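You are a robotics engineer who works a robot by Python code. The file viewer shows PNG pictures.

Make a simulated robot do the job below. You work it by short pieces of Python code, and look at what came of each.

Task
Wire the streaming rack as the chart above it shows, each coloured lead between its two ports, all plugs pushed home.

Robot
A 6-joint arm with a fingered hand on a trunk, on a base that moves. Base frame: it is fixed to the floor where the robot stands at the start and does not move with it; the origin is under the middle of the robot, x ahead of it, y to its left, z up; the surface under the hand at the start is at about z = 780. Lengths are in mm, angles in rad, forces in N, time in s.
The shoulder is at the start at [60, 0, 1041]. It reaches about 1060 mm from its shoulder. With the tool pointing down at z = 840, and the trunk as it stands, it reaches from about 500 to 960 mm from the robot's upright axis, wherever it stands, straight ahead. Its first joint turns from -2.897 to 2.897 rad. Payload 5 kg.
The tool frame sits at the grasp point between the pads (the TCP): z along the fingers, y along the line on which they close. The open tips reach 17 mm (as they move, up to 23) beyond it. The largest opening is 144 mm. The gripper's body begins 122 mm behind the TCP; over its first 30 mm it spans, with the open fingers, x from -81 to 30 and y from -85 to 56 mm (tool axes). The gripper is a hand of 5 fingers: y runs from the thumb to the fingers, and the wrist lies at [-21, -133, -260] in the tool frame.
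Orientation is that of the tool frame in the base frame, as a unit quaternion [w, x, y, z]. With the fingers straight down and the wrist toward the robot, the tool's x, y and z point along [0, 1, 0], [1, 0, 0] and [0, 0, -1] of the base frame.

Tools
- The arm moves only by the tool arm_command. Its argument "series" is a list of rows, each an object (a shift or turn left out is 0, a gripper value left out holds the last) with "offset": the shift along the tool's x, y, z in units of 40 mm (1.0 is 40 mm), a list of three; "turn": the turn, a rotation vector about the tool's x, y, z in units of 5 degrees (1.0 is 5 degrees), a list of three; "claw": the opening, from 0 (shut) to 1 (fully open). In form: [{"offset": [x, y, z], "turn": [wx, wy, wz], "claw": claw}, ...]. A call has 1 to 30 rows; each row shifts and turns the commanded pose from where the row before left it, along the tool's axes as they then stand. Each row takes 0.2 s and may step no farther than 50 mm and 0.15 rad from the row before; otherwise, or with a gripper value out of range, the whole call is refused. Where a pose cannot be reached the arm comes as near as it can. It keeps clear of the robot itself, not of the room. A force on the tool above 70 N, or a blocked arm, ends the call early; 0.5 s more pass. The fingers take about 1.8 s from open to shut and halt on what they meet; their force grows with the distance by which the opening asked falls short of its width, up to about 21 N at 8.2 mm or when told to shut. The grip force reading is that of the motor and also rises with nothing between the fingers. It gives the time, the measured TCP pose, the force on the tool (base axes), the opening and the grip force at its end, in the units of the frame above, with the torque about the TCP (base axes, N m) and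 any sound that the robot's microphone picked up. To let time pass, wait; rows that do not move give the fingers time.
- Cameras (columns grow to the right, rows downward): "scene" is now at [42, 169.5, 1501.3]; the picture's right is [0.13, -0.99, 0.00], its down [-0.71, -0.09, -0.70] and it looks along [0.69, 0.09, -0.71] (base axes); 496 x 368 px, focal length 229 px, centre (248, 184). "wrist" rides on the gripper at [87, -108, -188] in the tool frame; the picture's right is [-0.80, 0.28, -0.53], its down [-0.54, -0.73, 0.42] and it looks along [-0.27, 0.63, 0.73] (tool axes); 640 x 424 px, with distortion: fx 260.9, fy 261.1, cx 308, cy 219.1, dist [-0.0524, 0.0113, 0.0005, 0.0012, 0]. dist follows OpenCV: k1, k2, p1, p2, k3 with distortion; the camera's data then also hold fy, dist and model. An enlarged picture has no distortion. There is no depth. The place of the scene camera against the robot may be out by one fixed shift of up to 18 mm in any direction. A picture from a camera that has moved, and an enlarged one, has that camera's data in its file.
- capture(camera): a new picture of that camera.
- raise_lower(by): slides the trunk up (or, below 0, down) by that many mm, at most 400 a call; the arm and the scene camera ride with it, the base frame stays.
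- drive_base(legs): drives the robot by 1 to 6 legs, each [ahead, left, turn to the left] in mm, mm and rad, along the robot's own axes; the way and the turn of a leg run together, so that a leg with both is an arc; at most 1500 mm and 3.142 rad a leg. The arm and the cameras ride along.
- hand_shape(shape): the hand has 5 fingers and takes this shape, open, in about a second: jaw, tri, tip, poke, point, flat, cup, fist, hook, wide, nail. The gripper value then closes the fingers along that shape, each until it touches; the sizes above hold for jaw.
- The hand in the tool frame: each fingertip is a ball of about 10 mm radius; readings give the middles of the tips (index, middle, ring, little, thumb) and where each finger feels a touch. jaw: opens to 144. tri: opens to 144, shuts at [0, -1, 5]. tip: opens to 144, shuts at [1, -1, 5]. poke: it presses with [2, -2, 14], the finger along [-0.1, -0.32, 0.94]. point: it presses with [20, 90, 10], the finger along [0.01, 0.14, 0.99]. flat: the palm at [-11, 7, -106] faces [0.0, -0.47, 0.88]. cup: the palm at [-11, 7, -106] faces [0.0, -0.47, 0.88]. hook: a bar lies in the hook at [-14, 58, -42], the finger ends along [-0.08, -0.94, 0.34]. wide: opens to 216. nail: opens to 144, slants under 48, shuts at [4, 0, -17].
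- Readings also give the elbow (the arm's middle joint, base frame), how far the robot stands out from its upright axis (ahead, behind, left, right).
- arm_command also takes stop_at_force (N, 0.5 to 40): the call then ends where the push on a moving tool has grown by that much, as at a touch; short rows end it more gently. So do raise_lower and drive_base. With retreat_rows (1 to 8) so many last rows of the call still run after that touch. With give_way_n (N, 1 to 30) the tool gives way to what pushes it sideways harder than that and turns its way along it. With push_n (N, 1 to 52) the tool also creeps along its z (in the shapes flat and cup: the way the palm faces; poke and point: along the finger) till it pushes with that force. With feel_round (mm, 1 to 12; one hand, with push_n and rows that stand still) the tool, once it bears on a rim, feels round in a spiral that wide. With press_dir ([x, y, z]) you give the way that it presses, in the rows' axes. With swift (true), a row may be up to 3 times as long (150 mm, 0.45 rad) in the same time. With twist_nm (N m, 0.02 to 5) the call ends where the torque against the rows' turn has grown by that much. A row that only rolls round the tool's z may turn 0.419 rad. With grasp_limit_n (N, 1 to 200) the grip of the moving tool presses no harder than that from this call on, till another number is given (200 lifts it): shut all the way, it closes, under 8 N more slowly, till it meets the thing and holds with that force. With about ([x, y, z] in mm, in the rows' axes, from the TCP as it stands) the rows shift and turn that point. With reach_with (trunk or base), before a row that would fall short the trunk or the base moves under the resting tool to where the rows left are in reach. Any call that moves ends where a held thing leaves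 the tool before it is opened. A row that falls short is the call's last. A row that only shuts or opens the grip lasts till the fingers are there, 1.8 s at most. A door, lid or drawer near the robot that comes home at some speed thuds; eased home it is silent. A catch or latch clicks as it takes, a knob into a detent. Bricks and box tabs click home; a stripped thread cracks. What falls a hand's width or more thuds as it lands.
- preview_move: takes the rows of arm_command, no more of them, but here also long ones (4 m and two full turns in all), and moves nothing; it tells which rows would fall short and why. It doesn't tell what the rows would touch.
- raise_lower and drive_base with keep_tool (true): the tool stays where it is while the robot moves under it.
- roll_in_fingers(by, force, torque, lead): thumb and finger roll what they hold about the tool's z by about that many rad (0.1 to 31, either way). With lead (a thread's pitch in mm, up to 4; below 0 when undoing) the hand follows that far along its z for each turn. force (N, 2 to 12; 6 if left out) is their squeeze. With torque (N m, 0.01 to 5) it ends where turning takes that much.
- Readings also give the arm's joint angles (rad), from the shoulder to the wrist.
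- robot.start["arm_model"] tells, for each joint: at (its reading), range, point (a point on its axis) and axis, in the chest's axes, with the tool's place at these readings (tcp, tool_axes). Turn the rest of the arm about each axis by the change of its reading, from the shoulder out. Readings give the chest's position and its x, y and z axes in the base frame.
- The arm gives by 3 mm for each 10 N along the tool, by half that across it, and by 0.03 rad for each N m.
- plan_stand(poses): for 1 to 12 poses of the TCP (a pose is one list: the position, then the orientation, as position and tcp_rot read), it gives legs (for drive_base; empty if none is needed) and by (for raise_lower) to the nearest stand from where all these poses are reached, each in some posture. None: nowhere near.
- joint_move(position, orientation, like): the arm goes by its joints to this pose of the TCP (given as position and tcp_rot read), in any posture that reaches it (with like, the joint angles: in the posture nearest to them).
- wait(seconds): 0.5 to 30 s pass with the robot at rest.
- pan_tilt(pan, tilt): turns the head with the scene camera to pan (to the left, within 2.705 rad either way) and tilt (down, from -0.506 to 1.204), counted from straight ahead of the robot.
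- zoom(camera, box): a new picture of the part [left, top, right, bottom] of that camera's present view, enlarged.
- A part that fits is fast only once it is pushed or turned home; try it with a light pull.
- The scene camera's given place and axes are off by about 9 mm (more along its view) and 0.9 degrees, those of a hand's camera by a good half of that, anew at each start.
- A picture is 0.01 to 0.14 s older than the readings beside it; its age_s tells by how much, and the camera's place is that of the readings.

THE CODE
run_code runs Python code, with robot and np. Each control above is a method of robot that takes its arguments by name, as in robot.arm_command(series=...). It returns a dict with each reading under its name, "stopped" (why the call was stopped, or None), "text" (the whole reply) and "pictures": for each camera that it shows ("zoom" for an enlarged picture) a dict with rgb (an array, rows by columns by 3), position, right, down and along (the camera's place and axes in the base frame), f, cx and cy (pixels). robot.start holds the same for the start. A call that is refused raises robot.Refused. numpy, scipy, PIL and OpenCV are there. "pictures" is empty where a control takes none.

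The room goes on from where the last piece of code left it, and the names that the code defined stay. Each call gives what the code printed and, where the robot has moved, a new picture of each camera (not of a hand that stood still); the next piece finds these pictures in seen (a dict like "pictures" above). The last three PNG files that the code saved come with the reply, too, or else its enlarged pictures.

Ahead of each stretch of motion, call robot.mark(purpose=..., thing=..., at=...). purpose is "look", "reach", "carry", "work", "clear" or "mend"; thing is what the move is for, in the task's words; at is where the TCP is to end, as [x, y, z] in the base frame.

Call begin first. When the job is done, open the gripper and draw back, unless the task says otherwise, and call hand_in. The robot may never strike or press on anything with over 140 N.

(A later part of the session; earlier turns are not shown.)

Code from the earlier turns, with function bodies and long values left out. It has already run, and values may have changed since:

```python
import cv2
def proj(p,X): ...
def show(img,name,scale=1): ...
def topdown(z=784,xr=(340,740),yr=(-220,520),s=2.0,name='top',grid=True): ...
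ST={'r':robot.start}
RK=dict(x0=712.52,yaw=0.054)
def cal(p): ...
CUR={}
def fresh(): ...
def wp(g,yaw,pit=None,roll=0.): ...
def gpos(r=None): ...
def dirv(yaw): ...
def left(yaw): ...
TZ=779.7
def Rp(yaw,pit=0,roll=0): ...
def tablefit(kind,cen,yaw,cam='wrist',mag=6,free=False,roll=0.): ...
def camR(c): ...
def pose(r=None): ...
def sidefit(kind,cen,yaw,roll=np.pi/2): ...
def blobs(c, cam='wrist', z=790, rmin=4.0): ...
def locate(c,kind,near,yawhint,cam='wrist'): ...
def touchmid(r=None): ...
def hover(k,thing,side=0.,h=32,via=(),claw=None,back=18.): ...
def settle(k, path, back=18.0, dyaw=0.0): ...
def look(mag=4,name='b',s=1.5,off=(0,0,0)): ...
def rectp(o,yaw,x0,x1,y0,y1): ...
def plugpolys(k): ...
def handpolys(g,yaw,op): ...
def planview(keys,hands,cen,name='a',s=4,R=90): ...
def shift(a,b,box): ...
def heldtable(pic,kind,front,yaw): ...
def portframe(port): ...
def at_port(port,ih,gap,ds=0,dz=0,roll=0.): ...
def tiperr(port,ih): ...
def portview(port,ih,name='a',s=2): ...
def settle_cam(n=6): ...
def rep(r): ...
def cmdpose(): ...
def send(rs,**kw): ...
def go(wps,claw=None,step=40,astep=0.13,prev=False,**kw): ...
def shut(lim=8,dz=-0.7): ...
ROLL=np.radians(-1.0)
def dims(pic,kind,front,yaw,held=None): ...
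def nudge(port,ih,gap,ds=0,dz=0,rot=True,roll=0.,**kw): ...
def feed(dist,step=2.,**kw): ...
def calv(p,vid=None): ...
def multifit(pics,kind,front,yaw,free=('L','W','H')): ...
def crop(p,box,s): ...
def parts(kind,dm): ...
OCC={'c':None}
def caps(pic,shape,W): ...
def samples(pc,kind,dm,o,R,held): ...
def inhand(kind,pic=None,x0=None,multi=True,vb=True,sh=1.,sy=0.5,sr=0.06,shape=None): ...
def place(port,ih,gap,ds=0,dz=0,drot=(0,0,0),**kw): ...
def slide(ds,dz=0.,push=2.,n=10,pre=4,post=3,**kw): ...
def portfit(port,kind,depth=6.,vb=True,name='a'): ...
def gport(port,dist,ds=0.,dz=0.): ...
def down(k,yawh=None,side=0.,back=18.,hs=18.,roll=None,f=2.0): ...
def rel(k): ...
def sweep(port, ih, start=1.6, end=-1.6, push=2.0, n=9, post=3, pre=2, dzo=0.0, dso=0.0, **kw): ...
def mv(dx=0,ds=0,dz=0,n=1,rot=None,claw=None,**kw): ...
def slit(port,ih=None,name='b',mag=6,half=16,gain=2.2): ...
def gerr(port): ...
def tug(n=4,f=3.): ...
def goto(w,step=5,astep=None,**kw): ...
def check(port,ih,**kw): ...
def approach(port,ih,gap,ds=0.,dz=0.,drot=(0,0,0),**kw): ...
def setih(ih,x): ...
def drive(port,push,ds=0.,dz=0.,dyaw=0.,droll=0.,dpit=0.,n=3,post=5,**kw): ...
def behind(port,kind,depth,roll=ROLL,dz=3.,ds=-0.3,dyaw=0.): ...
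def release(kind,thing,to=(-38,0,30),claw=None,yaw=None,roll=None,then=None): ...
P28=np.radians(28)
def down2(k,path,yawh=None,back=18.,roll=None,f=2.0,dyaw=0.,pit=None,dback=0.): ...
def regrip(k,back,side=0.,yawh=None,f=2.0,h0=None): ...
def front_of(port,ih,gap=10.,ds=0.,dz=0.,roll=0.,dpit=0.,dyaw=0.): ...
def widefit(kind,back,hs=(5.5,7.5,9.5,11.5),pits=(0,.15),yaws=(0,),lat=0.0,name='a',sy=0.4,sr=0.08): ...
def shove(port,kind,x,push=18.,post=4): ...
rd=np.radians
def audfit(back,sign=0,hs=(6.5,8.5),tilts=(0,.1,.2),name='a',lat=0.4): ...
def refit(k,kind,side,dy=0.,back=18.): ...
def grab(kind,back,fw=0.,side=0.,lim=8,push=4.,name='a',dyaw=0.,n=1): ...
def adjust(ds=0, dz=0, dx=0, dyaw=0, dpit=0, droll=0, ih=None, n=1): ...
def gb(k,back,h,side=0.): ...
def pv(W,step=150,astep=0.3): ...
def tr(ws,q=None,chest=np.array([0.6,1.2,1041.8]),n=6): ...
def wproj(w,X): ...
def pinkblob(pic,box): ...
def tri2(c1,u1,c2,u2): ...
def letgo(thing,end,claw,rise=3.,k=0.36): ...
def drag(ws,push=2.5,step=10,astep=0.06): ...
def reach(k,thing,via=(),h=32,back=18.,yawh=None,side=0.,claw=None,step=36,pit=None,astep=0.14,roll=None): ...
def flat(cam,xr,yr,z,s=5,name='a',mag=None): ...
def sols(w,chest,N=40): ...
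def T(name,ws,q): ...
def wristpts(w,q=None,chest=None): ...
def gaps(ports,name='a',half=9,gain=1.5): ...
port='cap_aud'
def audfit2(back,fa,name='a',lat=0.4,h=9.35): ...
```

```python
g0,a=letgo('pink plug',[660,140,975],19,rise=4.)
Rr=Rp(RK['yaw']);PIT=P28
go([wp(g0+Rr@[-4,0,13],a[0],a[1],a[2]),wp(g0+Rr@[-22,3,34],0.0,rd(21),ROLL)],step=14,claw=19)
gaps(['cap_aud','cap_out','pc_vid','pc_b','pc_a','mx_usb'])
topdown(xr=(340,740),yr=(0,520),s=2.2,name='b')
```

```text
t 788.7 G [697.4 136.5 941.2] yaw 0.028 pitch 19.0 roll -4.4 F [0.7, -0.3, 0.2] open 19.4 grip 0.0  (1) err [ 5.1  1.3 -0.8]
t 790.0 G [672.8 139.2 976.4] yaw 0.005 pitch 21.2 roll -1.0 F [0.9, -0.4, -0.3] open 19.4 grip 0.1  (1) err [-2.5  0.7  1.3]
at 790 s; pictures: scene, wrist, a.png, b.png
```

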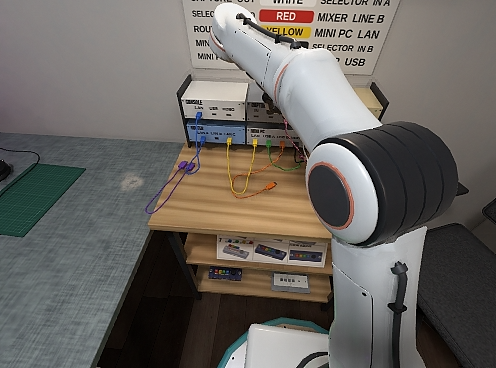

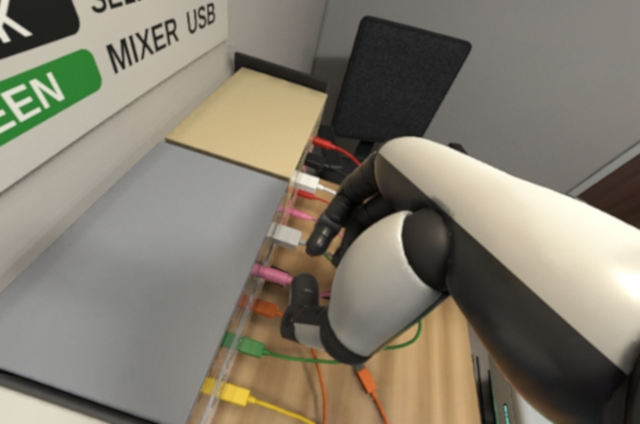

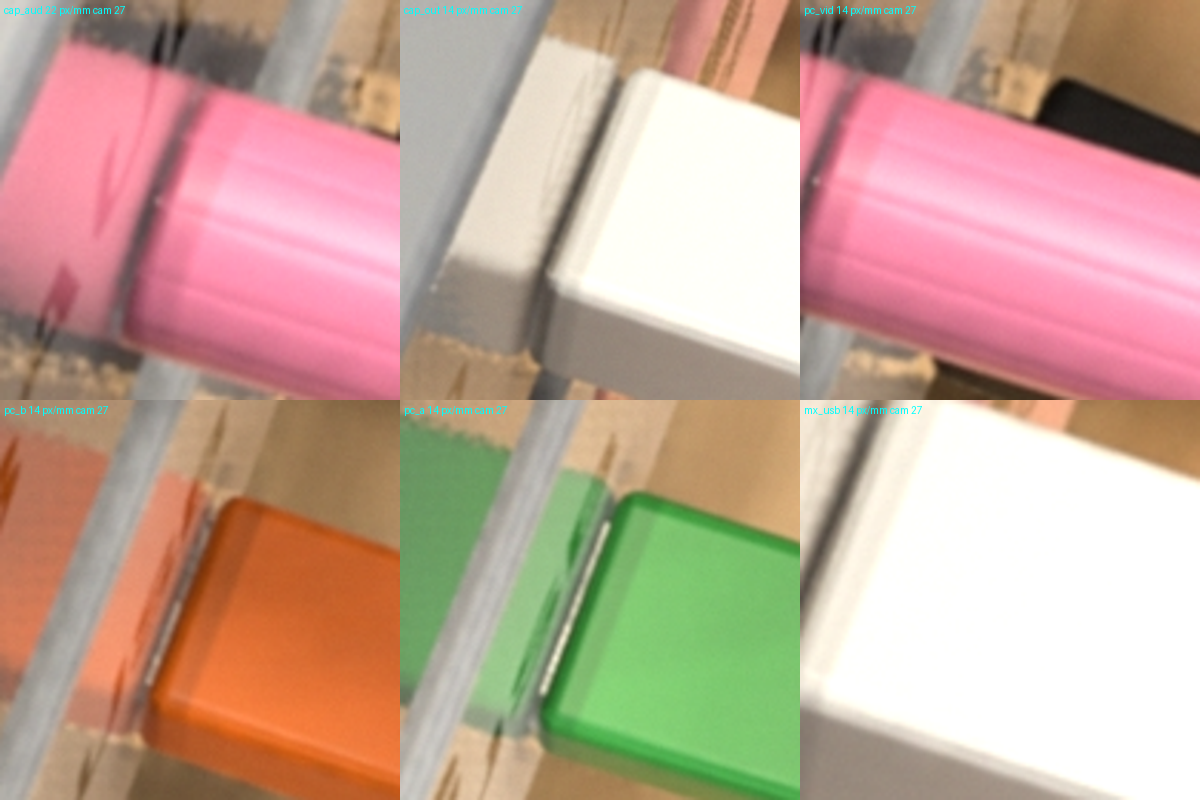

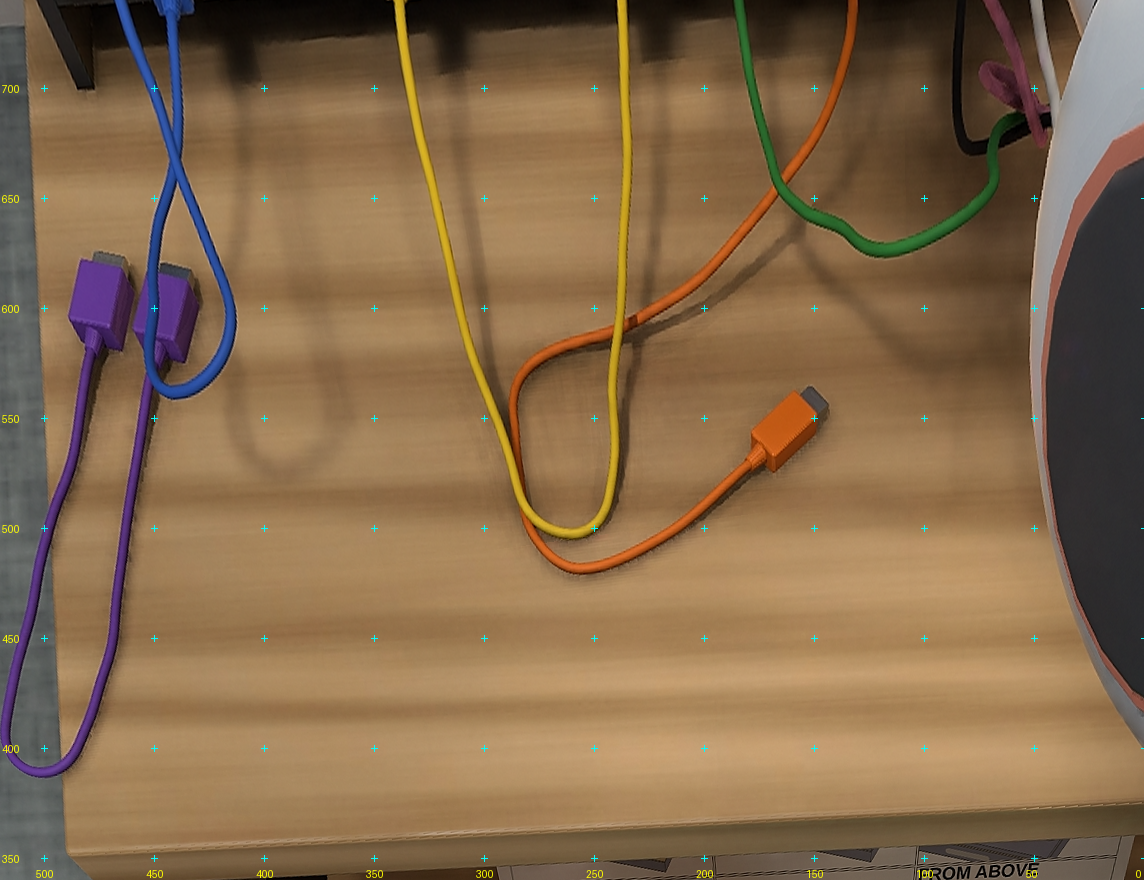

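```python
cs,cw=cal(CUR['scene']),cal(CUR['wrist'])
def greenpts(pic,mask=None):
    im=pic['rgb'].astype(float);m=(im[...,1]-im[...,0]>18)&(im[...,1]-im[...,2]>12);return m
mw=greenpts(CUR['wrist']);dw=cv2.distanceTransform((~mw).astype(np.uint8),cv2.DIST_L2,3)
for X in [(660,168),(635,140),(627,120),(635,90),(655,70)]:
    P0=np.array([X[0],X[1],784.]);C=cs['position'];best=[]
    for z in np.arange(784,920,2.):
        P=C+(P0-C)*(C[2]-z)/(C[2]-784);u=proj(cw,P)[0].round().astype(int)
        if 0<=u[0]<640 and 0<=u[1]<424: best.append((dw[u[1],u[0]],z,P))
    best.sort(key=lambda t:t[0]);print(X,[(round(b[0],1),np.round(b[2])) for b in best[:2]])
OCC['c']=None;k=tablefit('usb',(541,167),-0.7,cam='scene');k=tablefit('usb',k['front']-14*dirv(k['yaw']),k['yaw']);show(np.array(k['im']),'a',1.2)
```

```text
(660, 168) [(np.float32(0.0), array([607., 168., 828.])), (np.float32(0.0), array([605., 168., 830.]))]
(635, 140) [(np.float32(3.7), array([550., 144., 858.])), (np.float32(3.8), array([548., 144., 860.]))]
(627, 120) [(np.float32(0.0), array([528., 128., 872.])), (np.float32(1.4), array([530., 128., 870.]))]
(635, 90) [(np.float32(1.0), array([523., 104., 882.])), (np.float32(1.9), array([525., 104., 880.]))]
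(655, 70) [(np.float32(15.2), array([527.,  90., 892.])), (np.float32(15.3), array([529.,  90., 890.]))]
usb front [546.65 157.59 784.69] yaw -0.966 pitch -1.1 roll -0.0 good 0.53
usb front [551.89 154.28 784.76] yaw -0.814 pitch -0.2 roll 0.1 good 0.88
at 790 s; pictures: a.png
```

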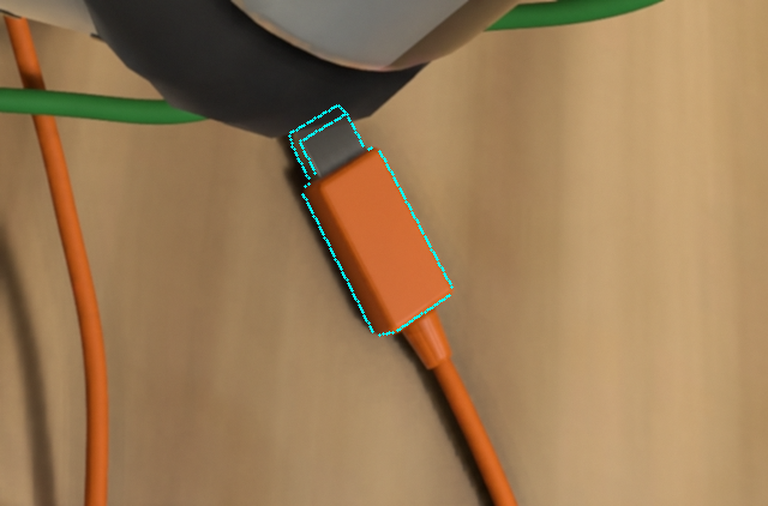

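```python
yh=k['yaw']-0.05
via=[wp([570,195,962],-0.35,rd(25),ROLL),wp([492,222,885],-0.75,PIT,ROLL),wp([508,200,828],yh,PIT,ROLL)]
pv(via+[wp(gb(k,21,28),yh,PIT,ROLL),wp(gb(k,21,10),yh,PIT,ROLL)],step=30,astep=0.14)
k=reach(k,'orange lead, free end',via=via,h=28,back=21.,yawh=yh,step=28,astep=0.12)
print(ST['r']['stands out']);show(CUR['wrist']['rgb'],'b',1.6)
```

```text
14 every row is in reach
t 793.2 G [537.2 167.6 806.8] yaw -0.867 pitch 28.0 roll -1.3 F [-0.1, 0.8, -0.5] open 23.5 grip 0.0  (1) err [-0.3 -2.  -0.9]
usb front [553.73 153.77 784.67] yaw -0.815 pitch 0.2 roll -0.0 good 0.72
G vs plug: back 21.4 left -2.5 dyaw -0.052
[642.0, 319.0, 421.0, 319.0]
at 793 s; pictures: scene, wrist, a.png, b.png
```

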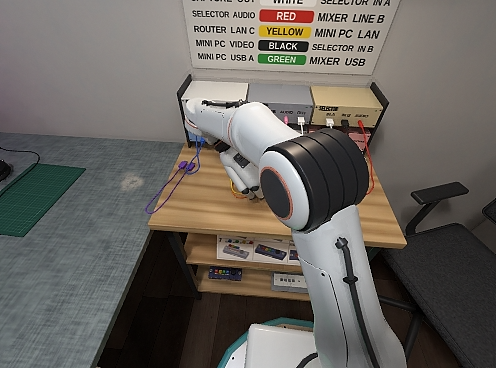

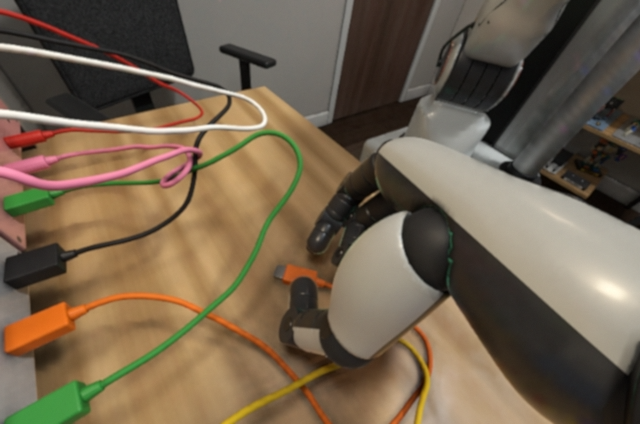

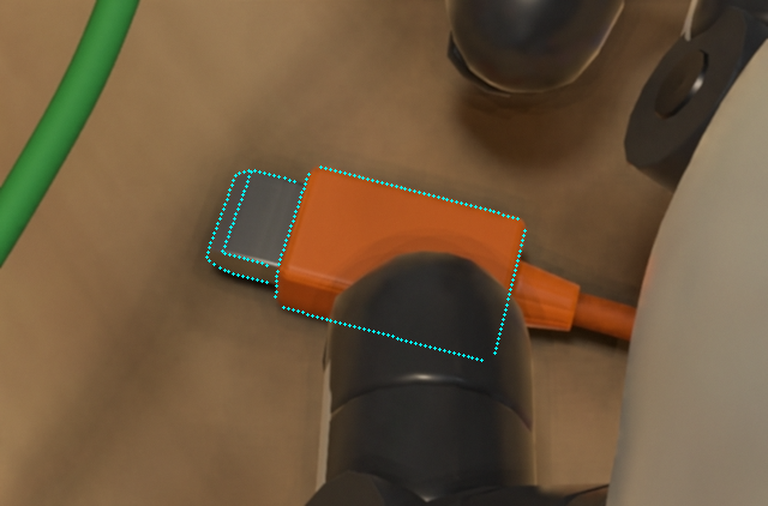

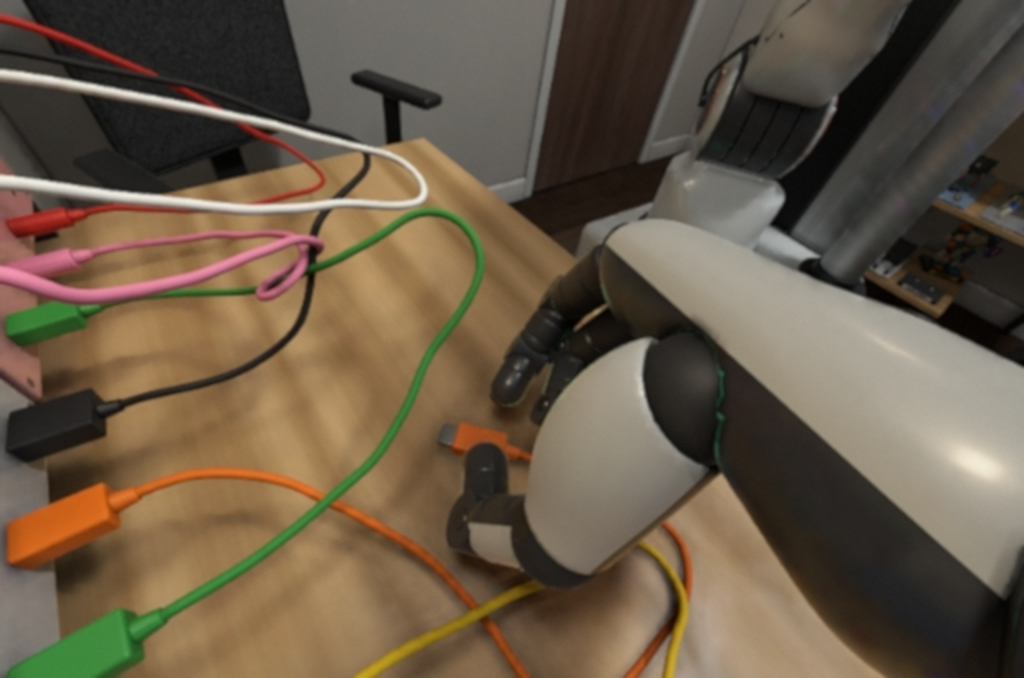

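```python
r=down2(k,[(0,20)],yawh=k['yaw']-0.04,back=21.5,pit=PIT,f=2.0)
k=refit(k,'usb',0.,dy=0.04,back=21.5);d=gpos()-k['front']
if gpos()[2]-TZ<12.8:
    ST['cmd']=None
    ih=grab('usb',21.5,fw=float(-d@dirv(k['yaw'])-21.5),side=float(-d@left(k['yaw'])),lim=10,push=4)
```

```text
t 794.9 G [537.2 168.5 792.1] yaw -0.855 pitch 28.1 roll -1.3 F [-0.1, 0.3, -0.2] open 23.9 grip 0.0 STOP (1) err 
   > stopped in row 6: the force on the tool changed by as much as was asked
height 12.4
usb front [552.62 154.44 784.65] yaw -0.813 pitch 0.3 roll 0.0 good 0.84
G vs plug: back 20.8 left -1.5 dyaw -0.042
t 796.4 G [538.3 169.4 791.1] yaw -0.853 pitch 28.1 roll -1.1 F [0.5, 0.6, 3.1] open 12.9 grip 9.7  (1) err 
   > mean force: [0.23, 0.41, 3.58]
   > touch: [[2.6, 7.2, -15.7], -, -, -, [0.3, -14.0, -13.2]]
height 11.4 [4.0, 14.7, -18.0] [4.4, -18.1, -19.1]
inhand [-20.26  -0.05   6.36] deg [2.25 0.75 0.08] good 0.90
at 796 s; pictures: scene, wrist, a.png
```

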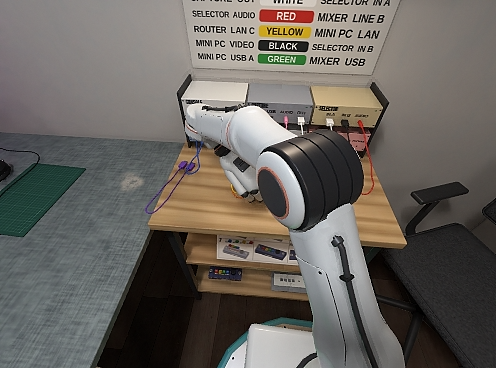

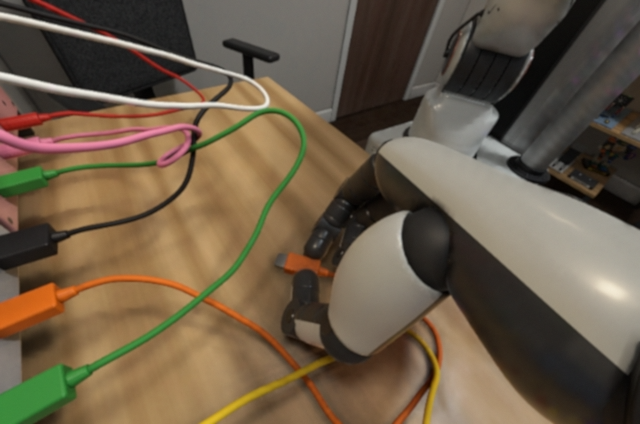

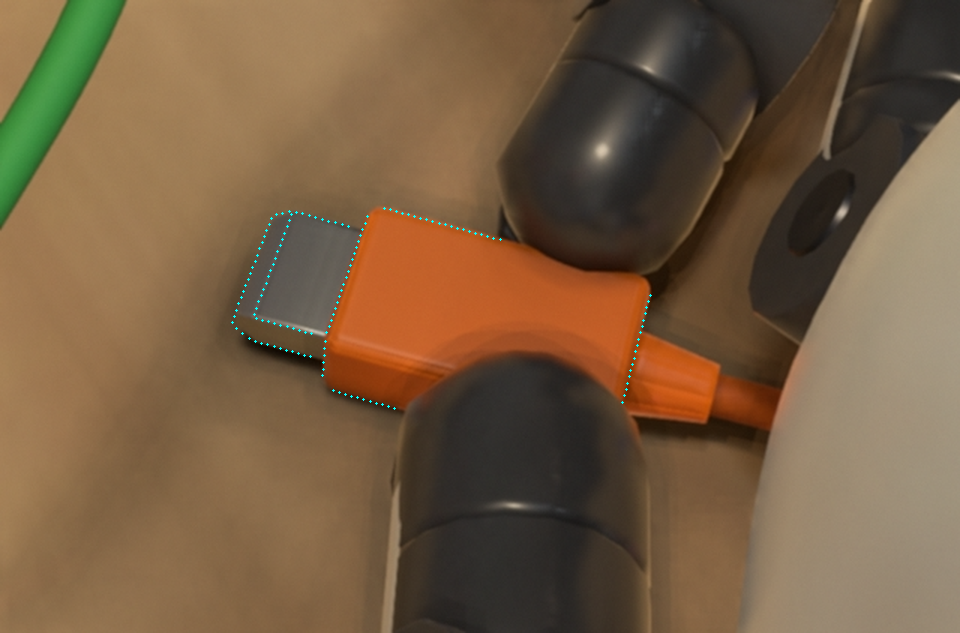

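```python
port='cap_usb';ST['cmd']=None;g0=gpos()
w=front_of(port,ih,gap=12,dyaw=-ih['x'][3],dpit=rd(-1.5),roll=rd(-0.5))
robot.mark(purpose='carry',thing='orange lead to capture USB',at=[float(x) for x in w[0]])
go([wp(g0+[-4,4,16],-0.85,PIT,ROLL)],step=8,grasp_limit_n=12)
go([wp([505,192,850],-0.65,PIT,ROLL),wp([535,198,915],-0.3,PIT,ROLL),wp([625,186,943],0.0,PIT,ROLL),w],step=22,astep=0.11)
ih=check(port,ih);slit(port,gain=1.6,half=18);show(CUR['wrist']['rgb'],'c',1.6)
```

```text
t 797.6 G [536.2 174.  807. ] yaw -0.854 pitch 28.1 roll -1.3 F [0.4, 0.4, -0.4] open 10.6 grip 5.1  (1) err [ 1.9  0.4 -0.1]
   > touch: [[2.6, 6.9, -15.4], -, -, -, [2.2, -9.1, -15.4]]
t 801.0 G [672.2 181.9 933. ] yaw 0.006 pitch 26.6 roll -1.5 F [-0.2, 0.1, -1.0] open 9.1 grip 5.5  (2) err [-0.1 -0.3 -1.8]
   > touch: [[3.3, 6.8, -13.7], -, -, -, [3.4, -8.9, -14.2]]
inhand [-20.71  -0.24   7.02] deg [3.24 1.26 1.31] good 0.97
tip vs port (in, left, up) [-11.58  -0.11  -3.6 ] angles [ 0.77 -0.19 -0.13]
px/mm 25.151176849881022
at 802 s; pictures: scene, wrist, a.png, b.png, c.png
```

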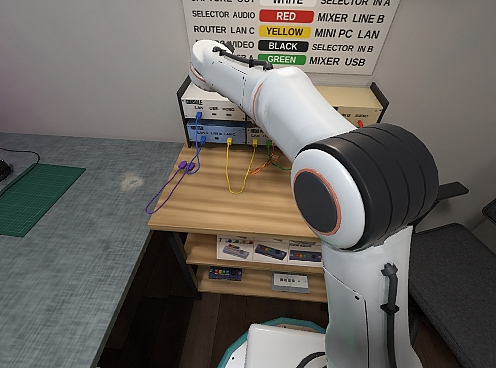

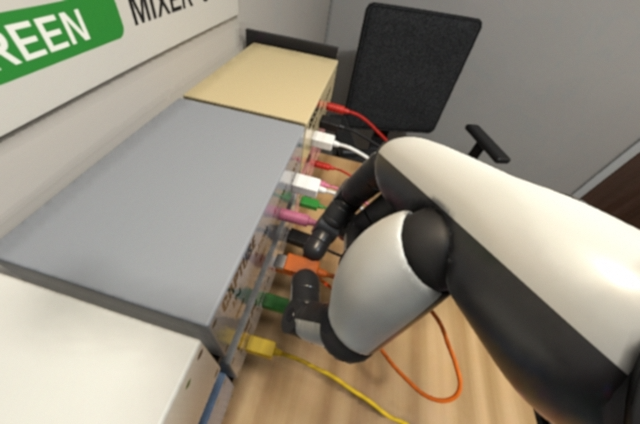

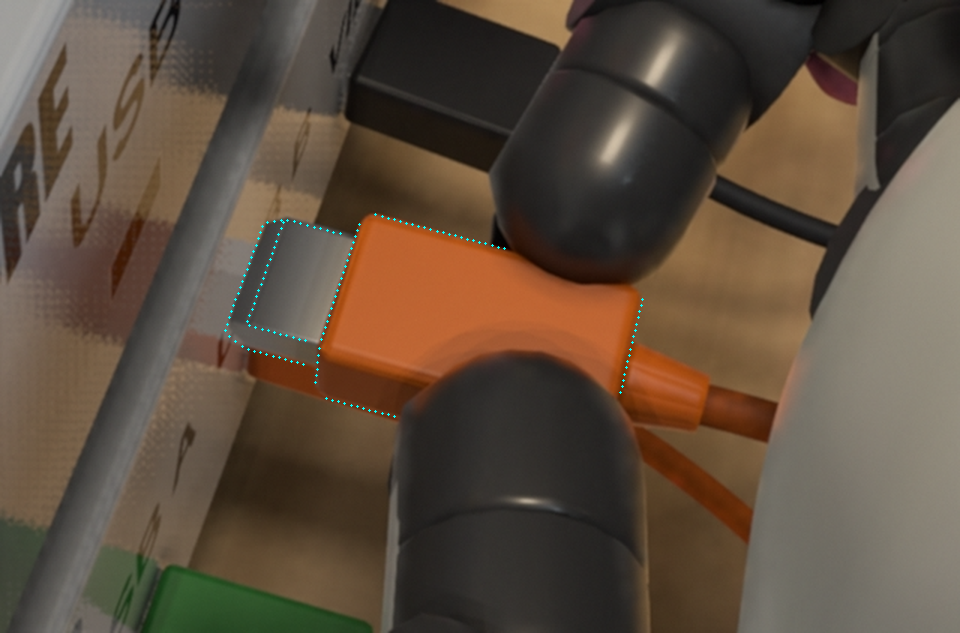

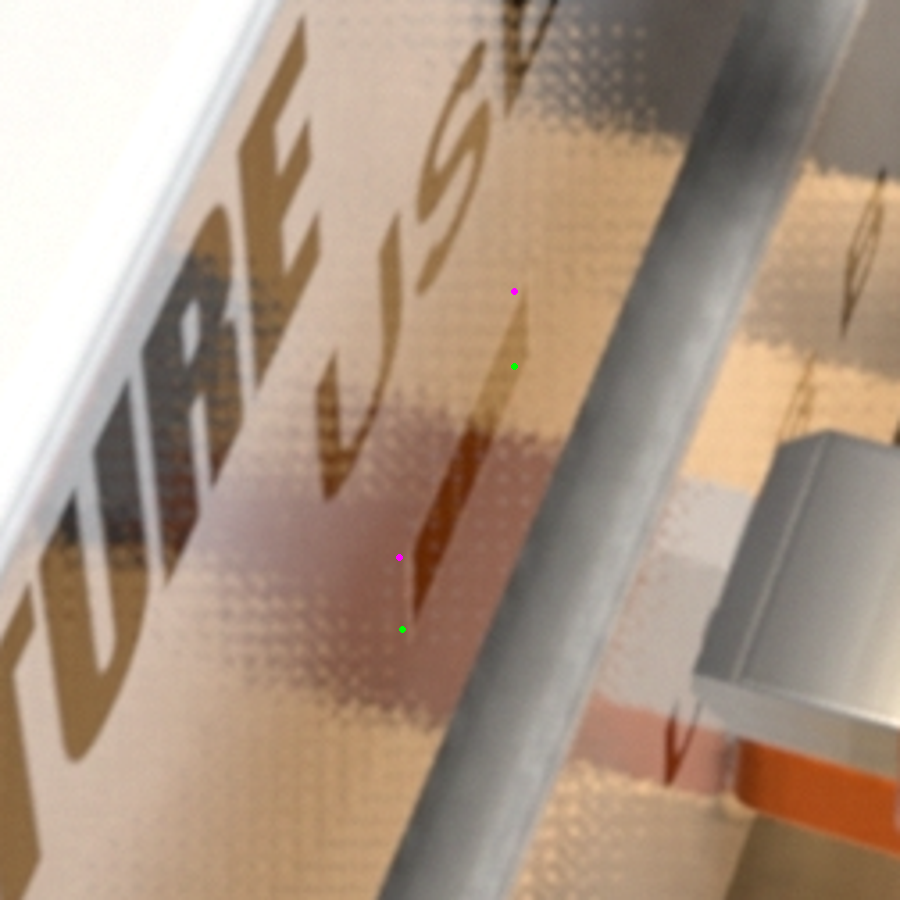

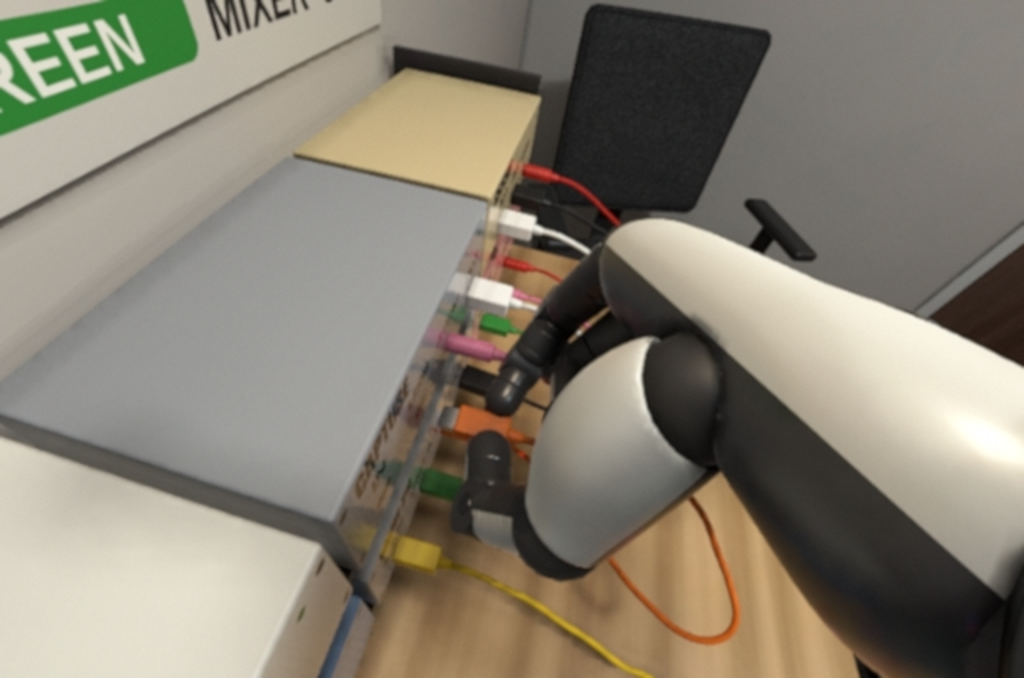

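```python
adjust(dx=8.8,ds=-0.6,dz=1.6,dyaw=rd(-0.6),ih=ih,n=3)
ih=check(port,ih);slit(port,gain=1.6,half=14)
```

```text
t 802.4 G [682.8 182.2 935.3] yaw -0.003 pitch 26.5 roll -1.7 F [-0.5, 0.1, -0.2] open 9.5 grip 5.3  (1) err [ 1.7 -0.1 -1.2]
   > touch: [[3.7, 7.3, -13.3], -, -, -, [1.9, -10.7, -13.9]]
inhand [-20.64  -0.13   7.4 ] deg [2.6  1.33 1.92] good 0.96
tip vs port (in, left, up) [-1.06 -0.92 -1.74] angles [-0.36 -0.23  0.34]
px/mm 32.271414438328065
at 802 s; pictures: scene, wrist, a.png, b.png
```

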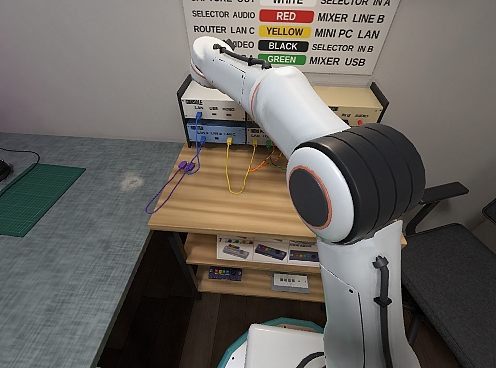

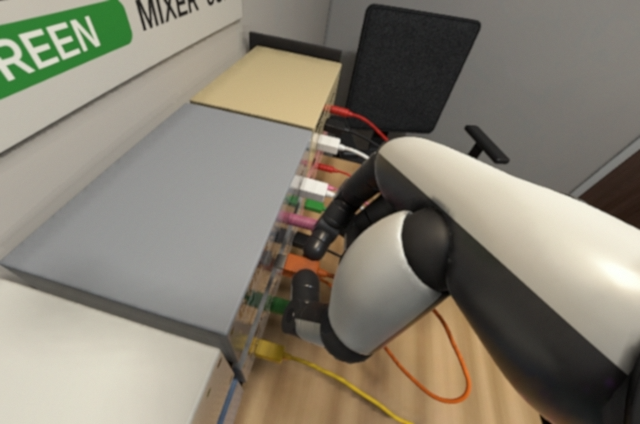

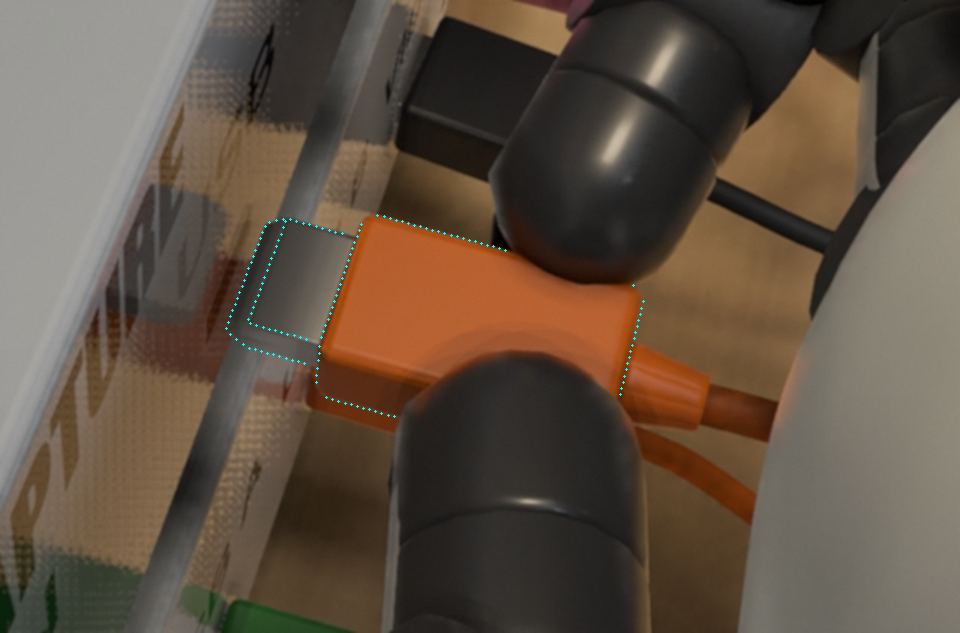

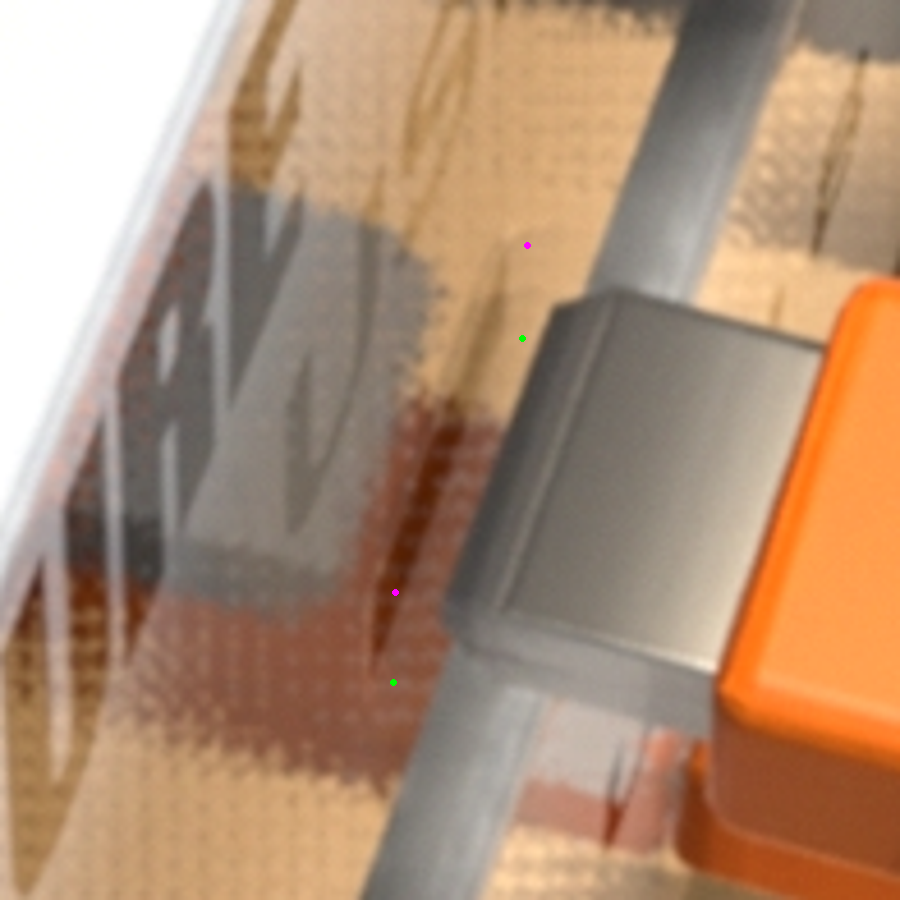

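```python
robot.mark(purpose='work',thing='orange plug into capture USB',at=[float(x) for x in pose()[0]+dirv(RK['yaw'])*11])
r=drive(port,4,ds=0.1,dz=0.1,n=1,post=7)
fresh();gerr(port);x=portfit(port,'usb',3.)
```

```text
t 804.5 G [686.6 184.1 937.3] yaw -0.005 pitch 26.6 roll -1.5 F [-1.8, -0.8, -0.7] open 9.8 grip 12.5  (1) err 
   > mean force: [-1.47, -0.11, 0.09]
   > touch: [[1.9, 7.4, -12.5], -, -, -, [1.3, -8.8, -13.0]]
G vs port (in,left,up) [-27.57   0.49   8.69]
in port: depth 2.6 of 9.2, left 0.1 up -0.2 deg [ 0.29  1.47 -0.2 ] good 0.98
at 805 s; pictures: scene, wrist, a.png
```

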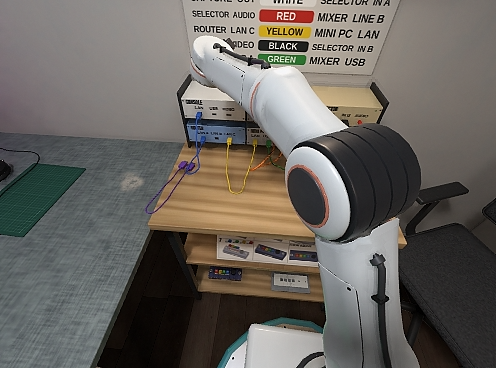

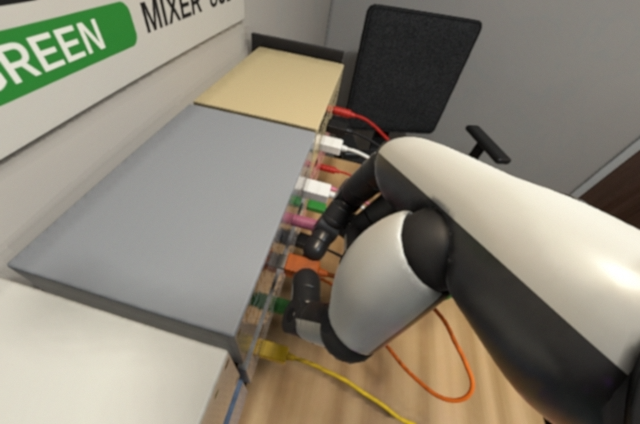

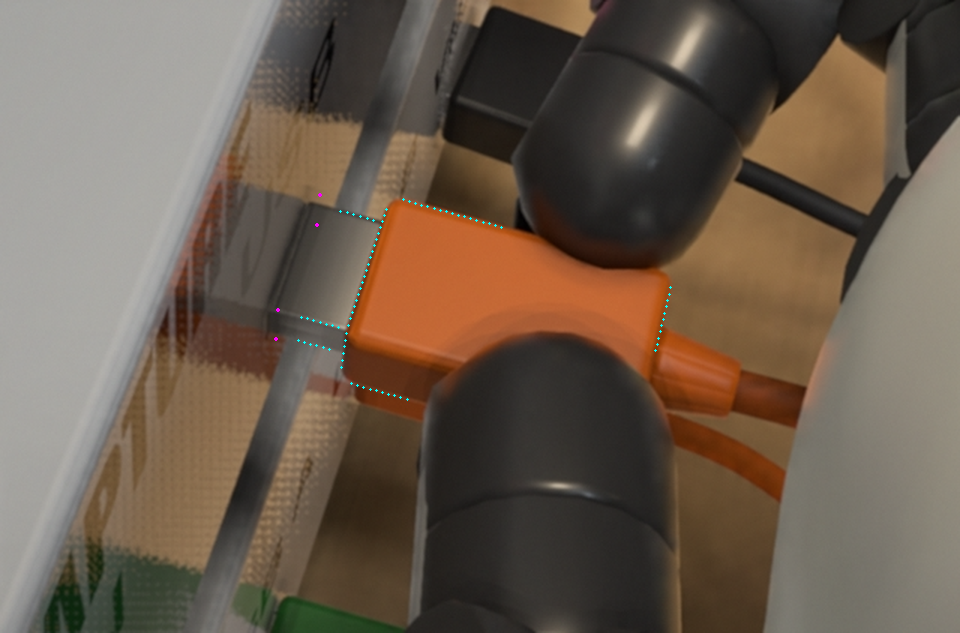

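```python
r=drive(port,11,ds=0.0,dz=0.0,n=1,post=5,grasp_limit_n=17)
fresh();gerr(port);x=portfit(port,'usb',6.);print(ST['r']['torque'])
```

```text
t 806.1 G [688.5 182.8 936.5] yaw -0.006 pitch 26.6 roll -1.4 F [-8.0, -1.6, 1.6] open 7.6 grip 17.3  (1) err 
   > mean force: [-6.21, -0.57, 0.24]
   > touch: [[-0.5, 7.7, -10.3], -, -, -, [-1.2, -8.0, -10.0]]
G vs port (in,left,up) [-25.8   -0.91   7.85]
in port: depth 3.4 of 9.2, left 0.0 up -0.7 deg [2.55 1.95 0.07] good 0.99
[0.01, -0.11, -0.01]
at 806 s; pictures: scene, wrist, a.png
```

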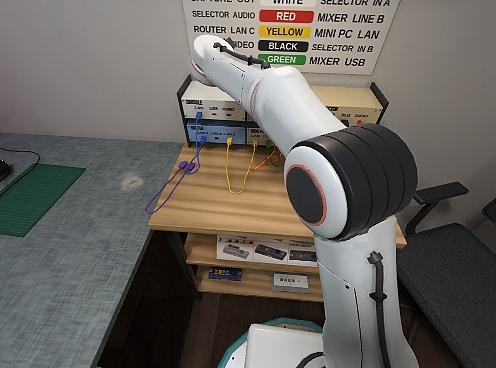

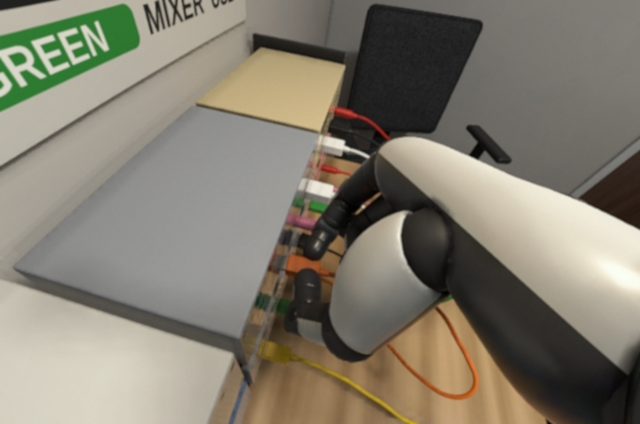

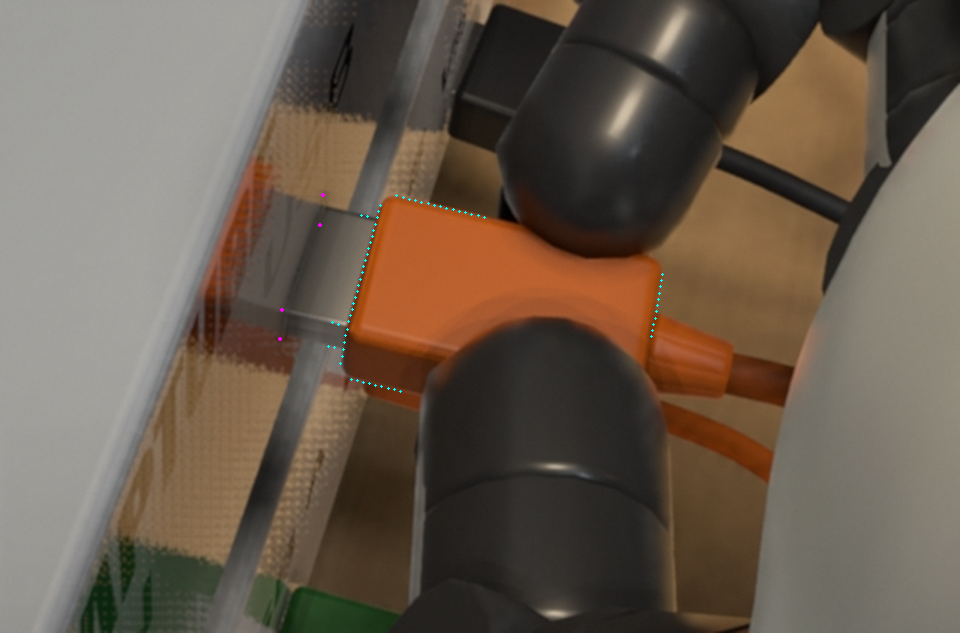

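```python
r=drive(port,13,ds=1.0,dz=1.0,n=2,post=4,grasp_limit_n=200)
fresh();gerr(port);x=portfit(port,'usb',6.);print(ST['r']['torque'])
```

```text
t 807.5 G [691.2 184.6 937.7] yaw -0.008 pitch 26.6 roll -1.4 F [-10.3, -2.0, 0.0] open 8.1 grip 20.9  (1) err 
   > mean force: [-9.38, -1.38, 0.67]
   > touch: [[0.8, 8.3, -9.2], -, -, -, [-0.8, -7.9, -11.2]]
G vs port (in,left,up) [-23.     0.78   9.14]
in port: depth 5.0 of 9.2, left 0.4 up -0.7 deg [ 0.84  1.31 -0.23] good 1.00
[0.01, -0.09, -0.02]
at 808 s; pictures: scene, wrist, a.png
```

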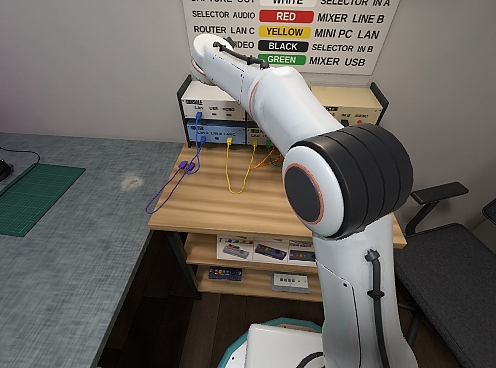

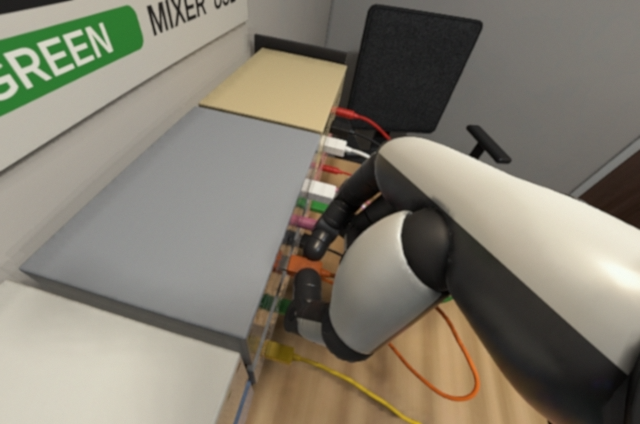

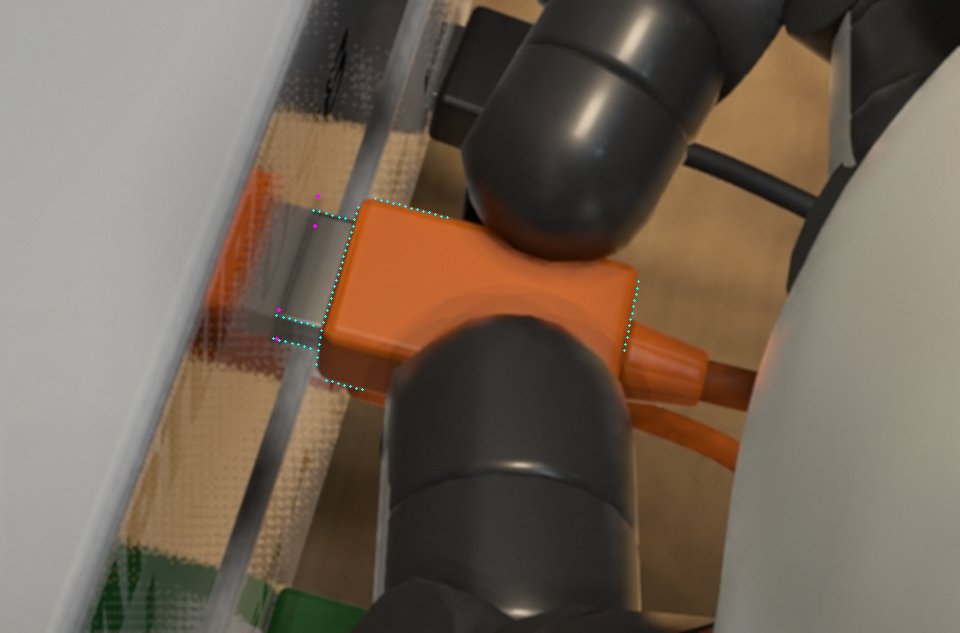

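```python
r=drive(port,15,ds=0.2,dz=0.3,n=1,post=4)
fresh();gerr(port);x=portfit(port,'usb',7.5);print(ST['r']['torque'])
```

```text
t 808.8 G [694.5 185.1 937.7] yaw -0.007 pitch 26.6 roll -1.4 F [-9.6, -1.5, 0.8] open 8.0 grip 21.4  (1) err 
   > mean force: [-9.24, -1.13, 0.77]
   > touch: [[-1.2, 8.1, -7.7], -, -, -, [-1.7, -8.4, -7.8]]
G vs port (in,left,up) [-19.64   1.1    9.11]
in port: depth 6.8 of 9.2, left 1.0 up -1.0 deg [1.11 2.71 0.05] good 1.00
[0.02, -0.07, 0.04]
at 809 s; pictures: scene, wrist, a.png
```

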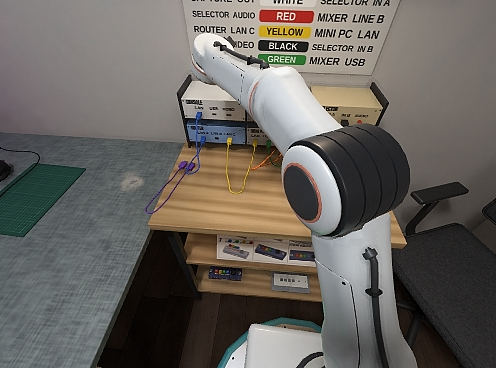

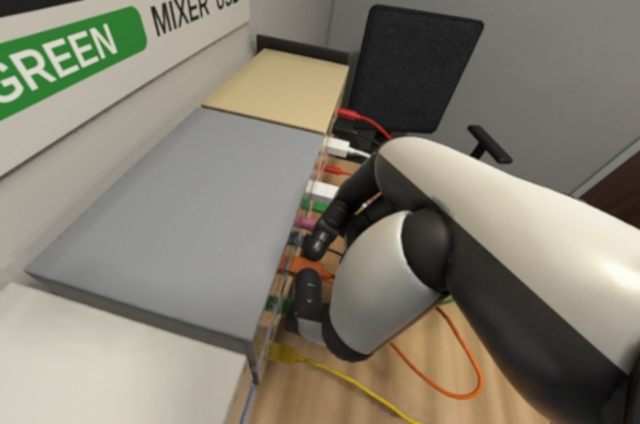

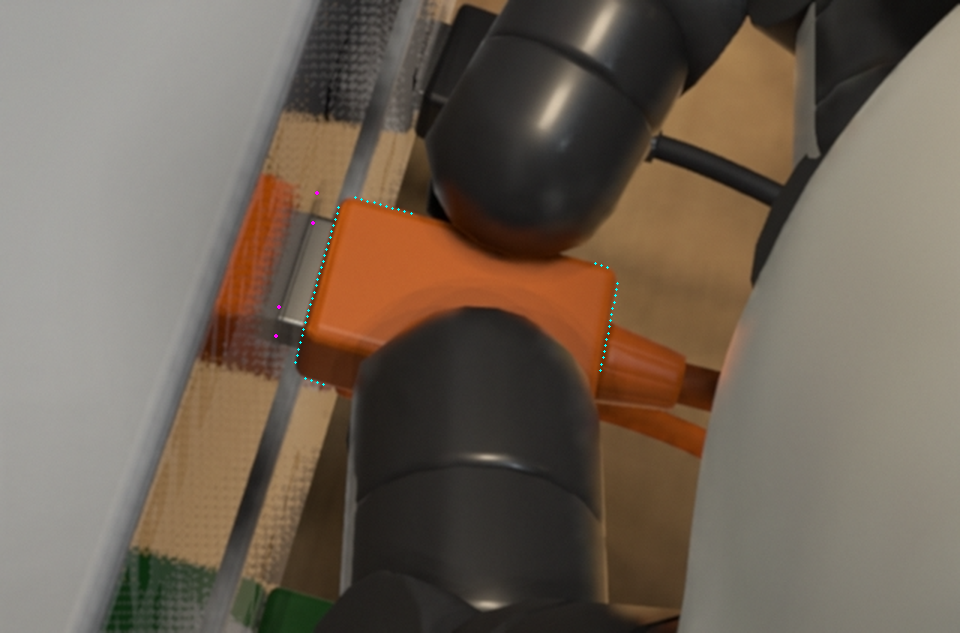

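```python
behind(port,'usb',6.8,dz=4.)
x=portfit(port,'usb',6.8);gerr(port)
```

```text
t 810.7 G [693.7 183.  938. ] yaw -0.007 pitch 26.6 roll -1.8 F [-1.0, 1.1, 3.6] open 25.4 grip 0.1  (1) err [ 3.5 -2.   0.3]
   > touch: [[-3.2, 48.0, -19.2], -, -, -, -]
G vs port (in,left,up) [-20.56  -0.97   9.43]
t 812.1 G [673.7 183.3 932.5] yaw 0.048 pitch 27.9 roll -0.9 F [1.3, 1.2, 1.1] open 22.3 grip 0.1  (1) err [ 1.2  0.7 -0.1]
in port: depth 8.0 of 9.2, left -0.0 up -0.7 deg [ 0.59  3.14 -0.11] good 0.98
G vs port (in,left,up) [-40.54   0.36   3.87]
at 812 s; pictures: scene, wrist, a.png
```

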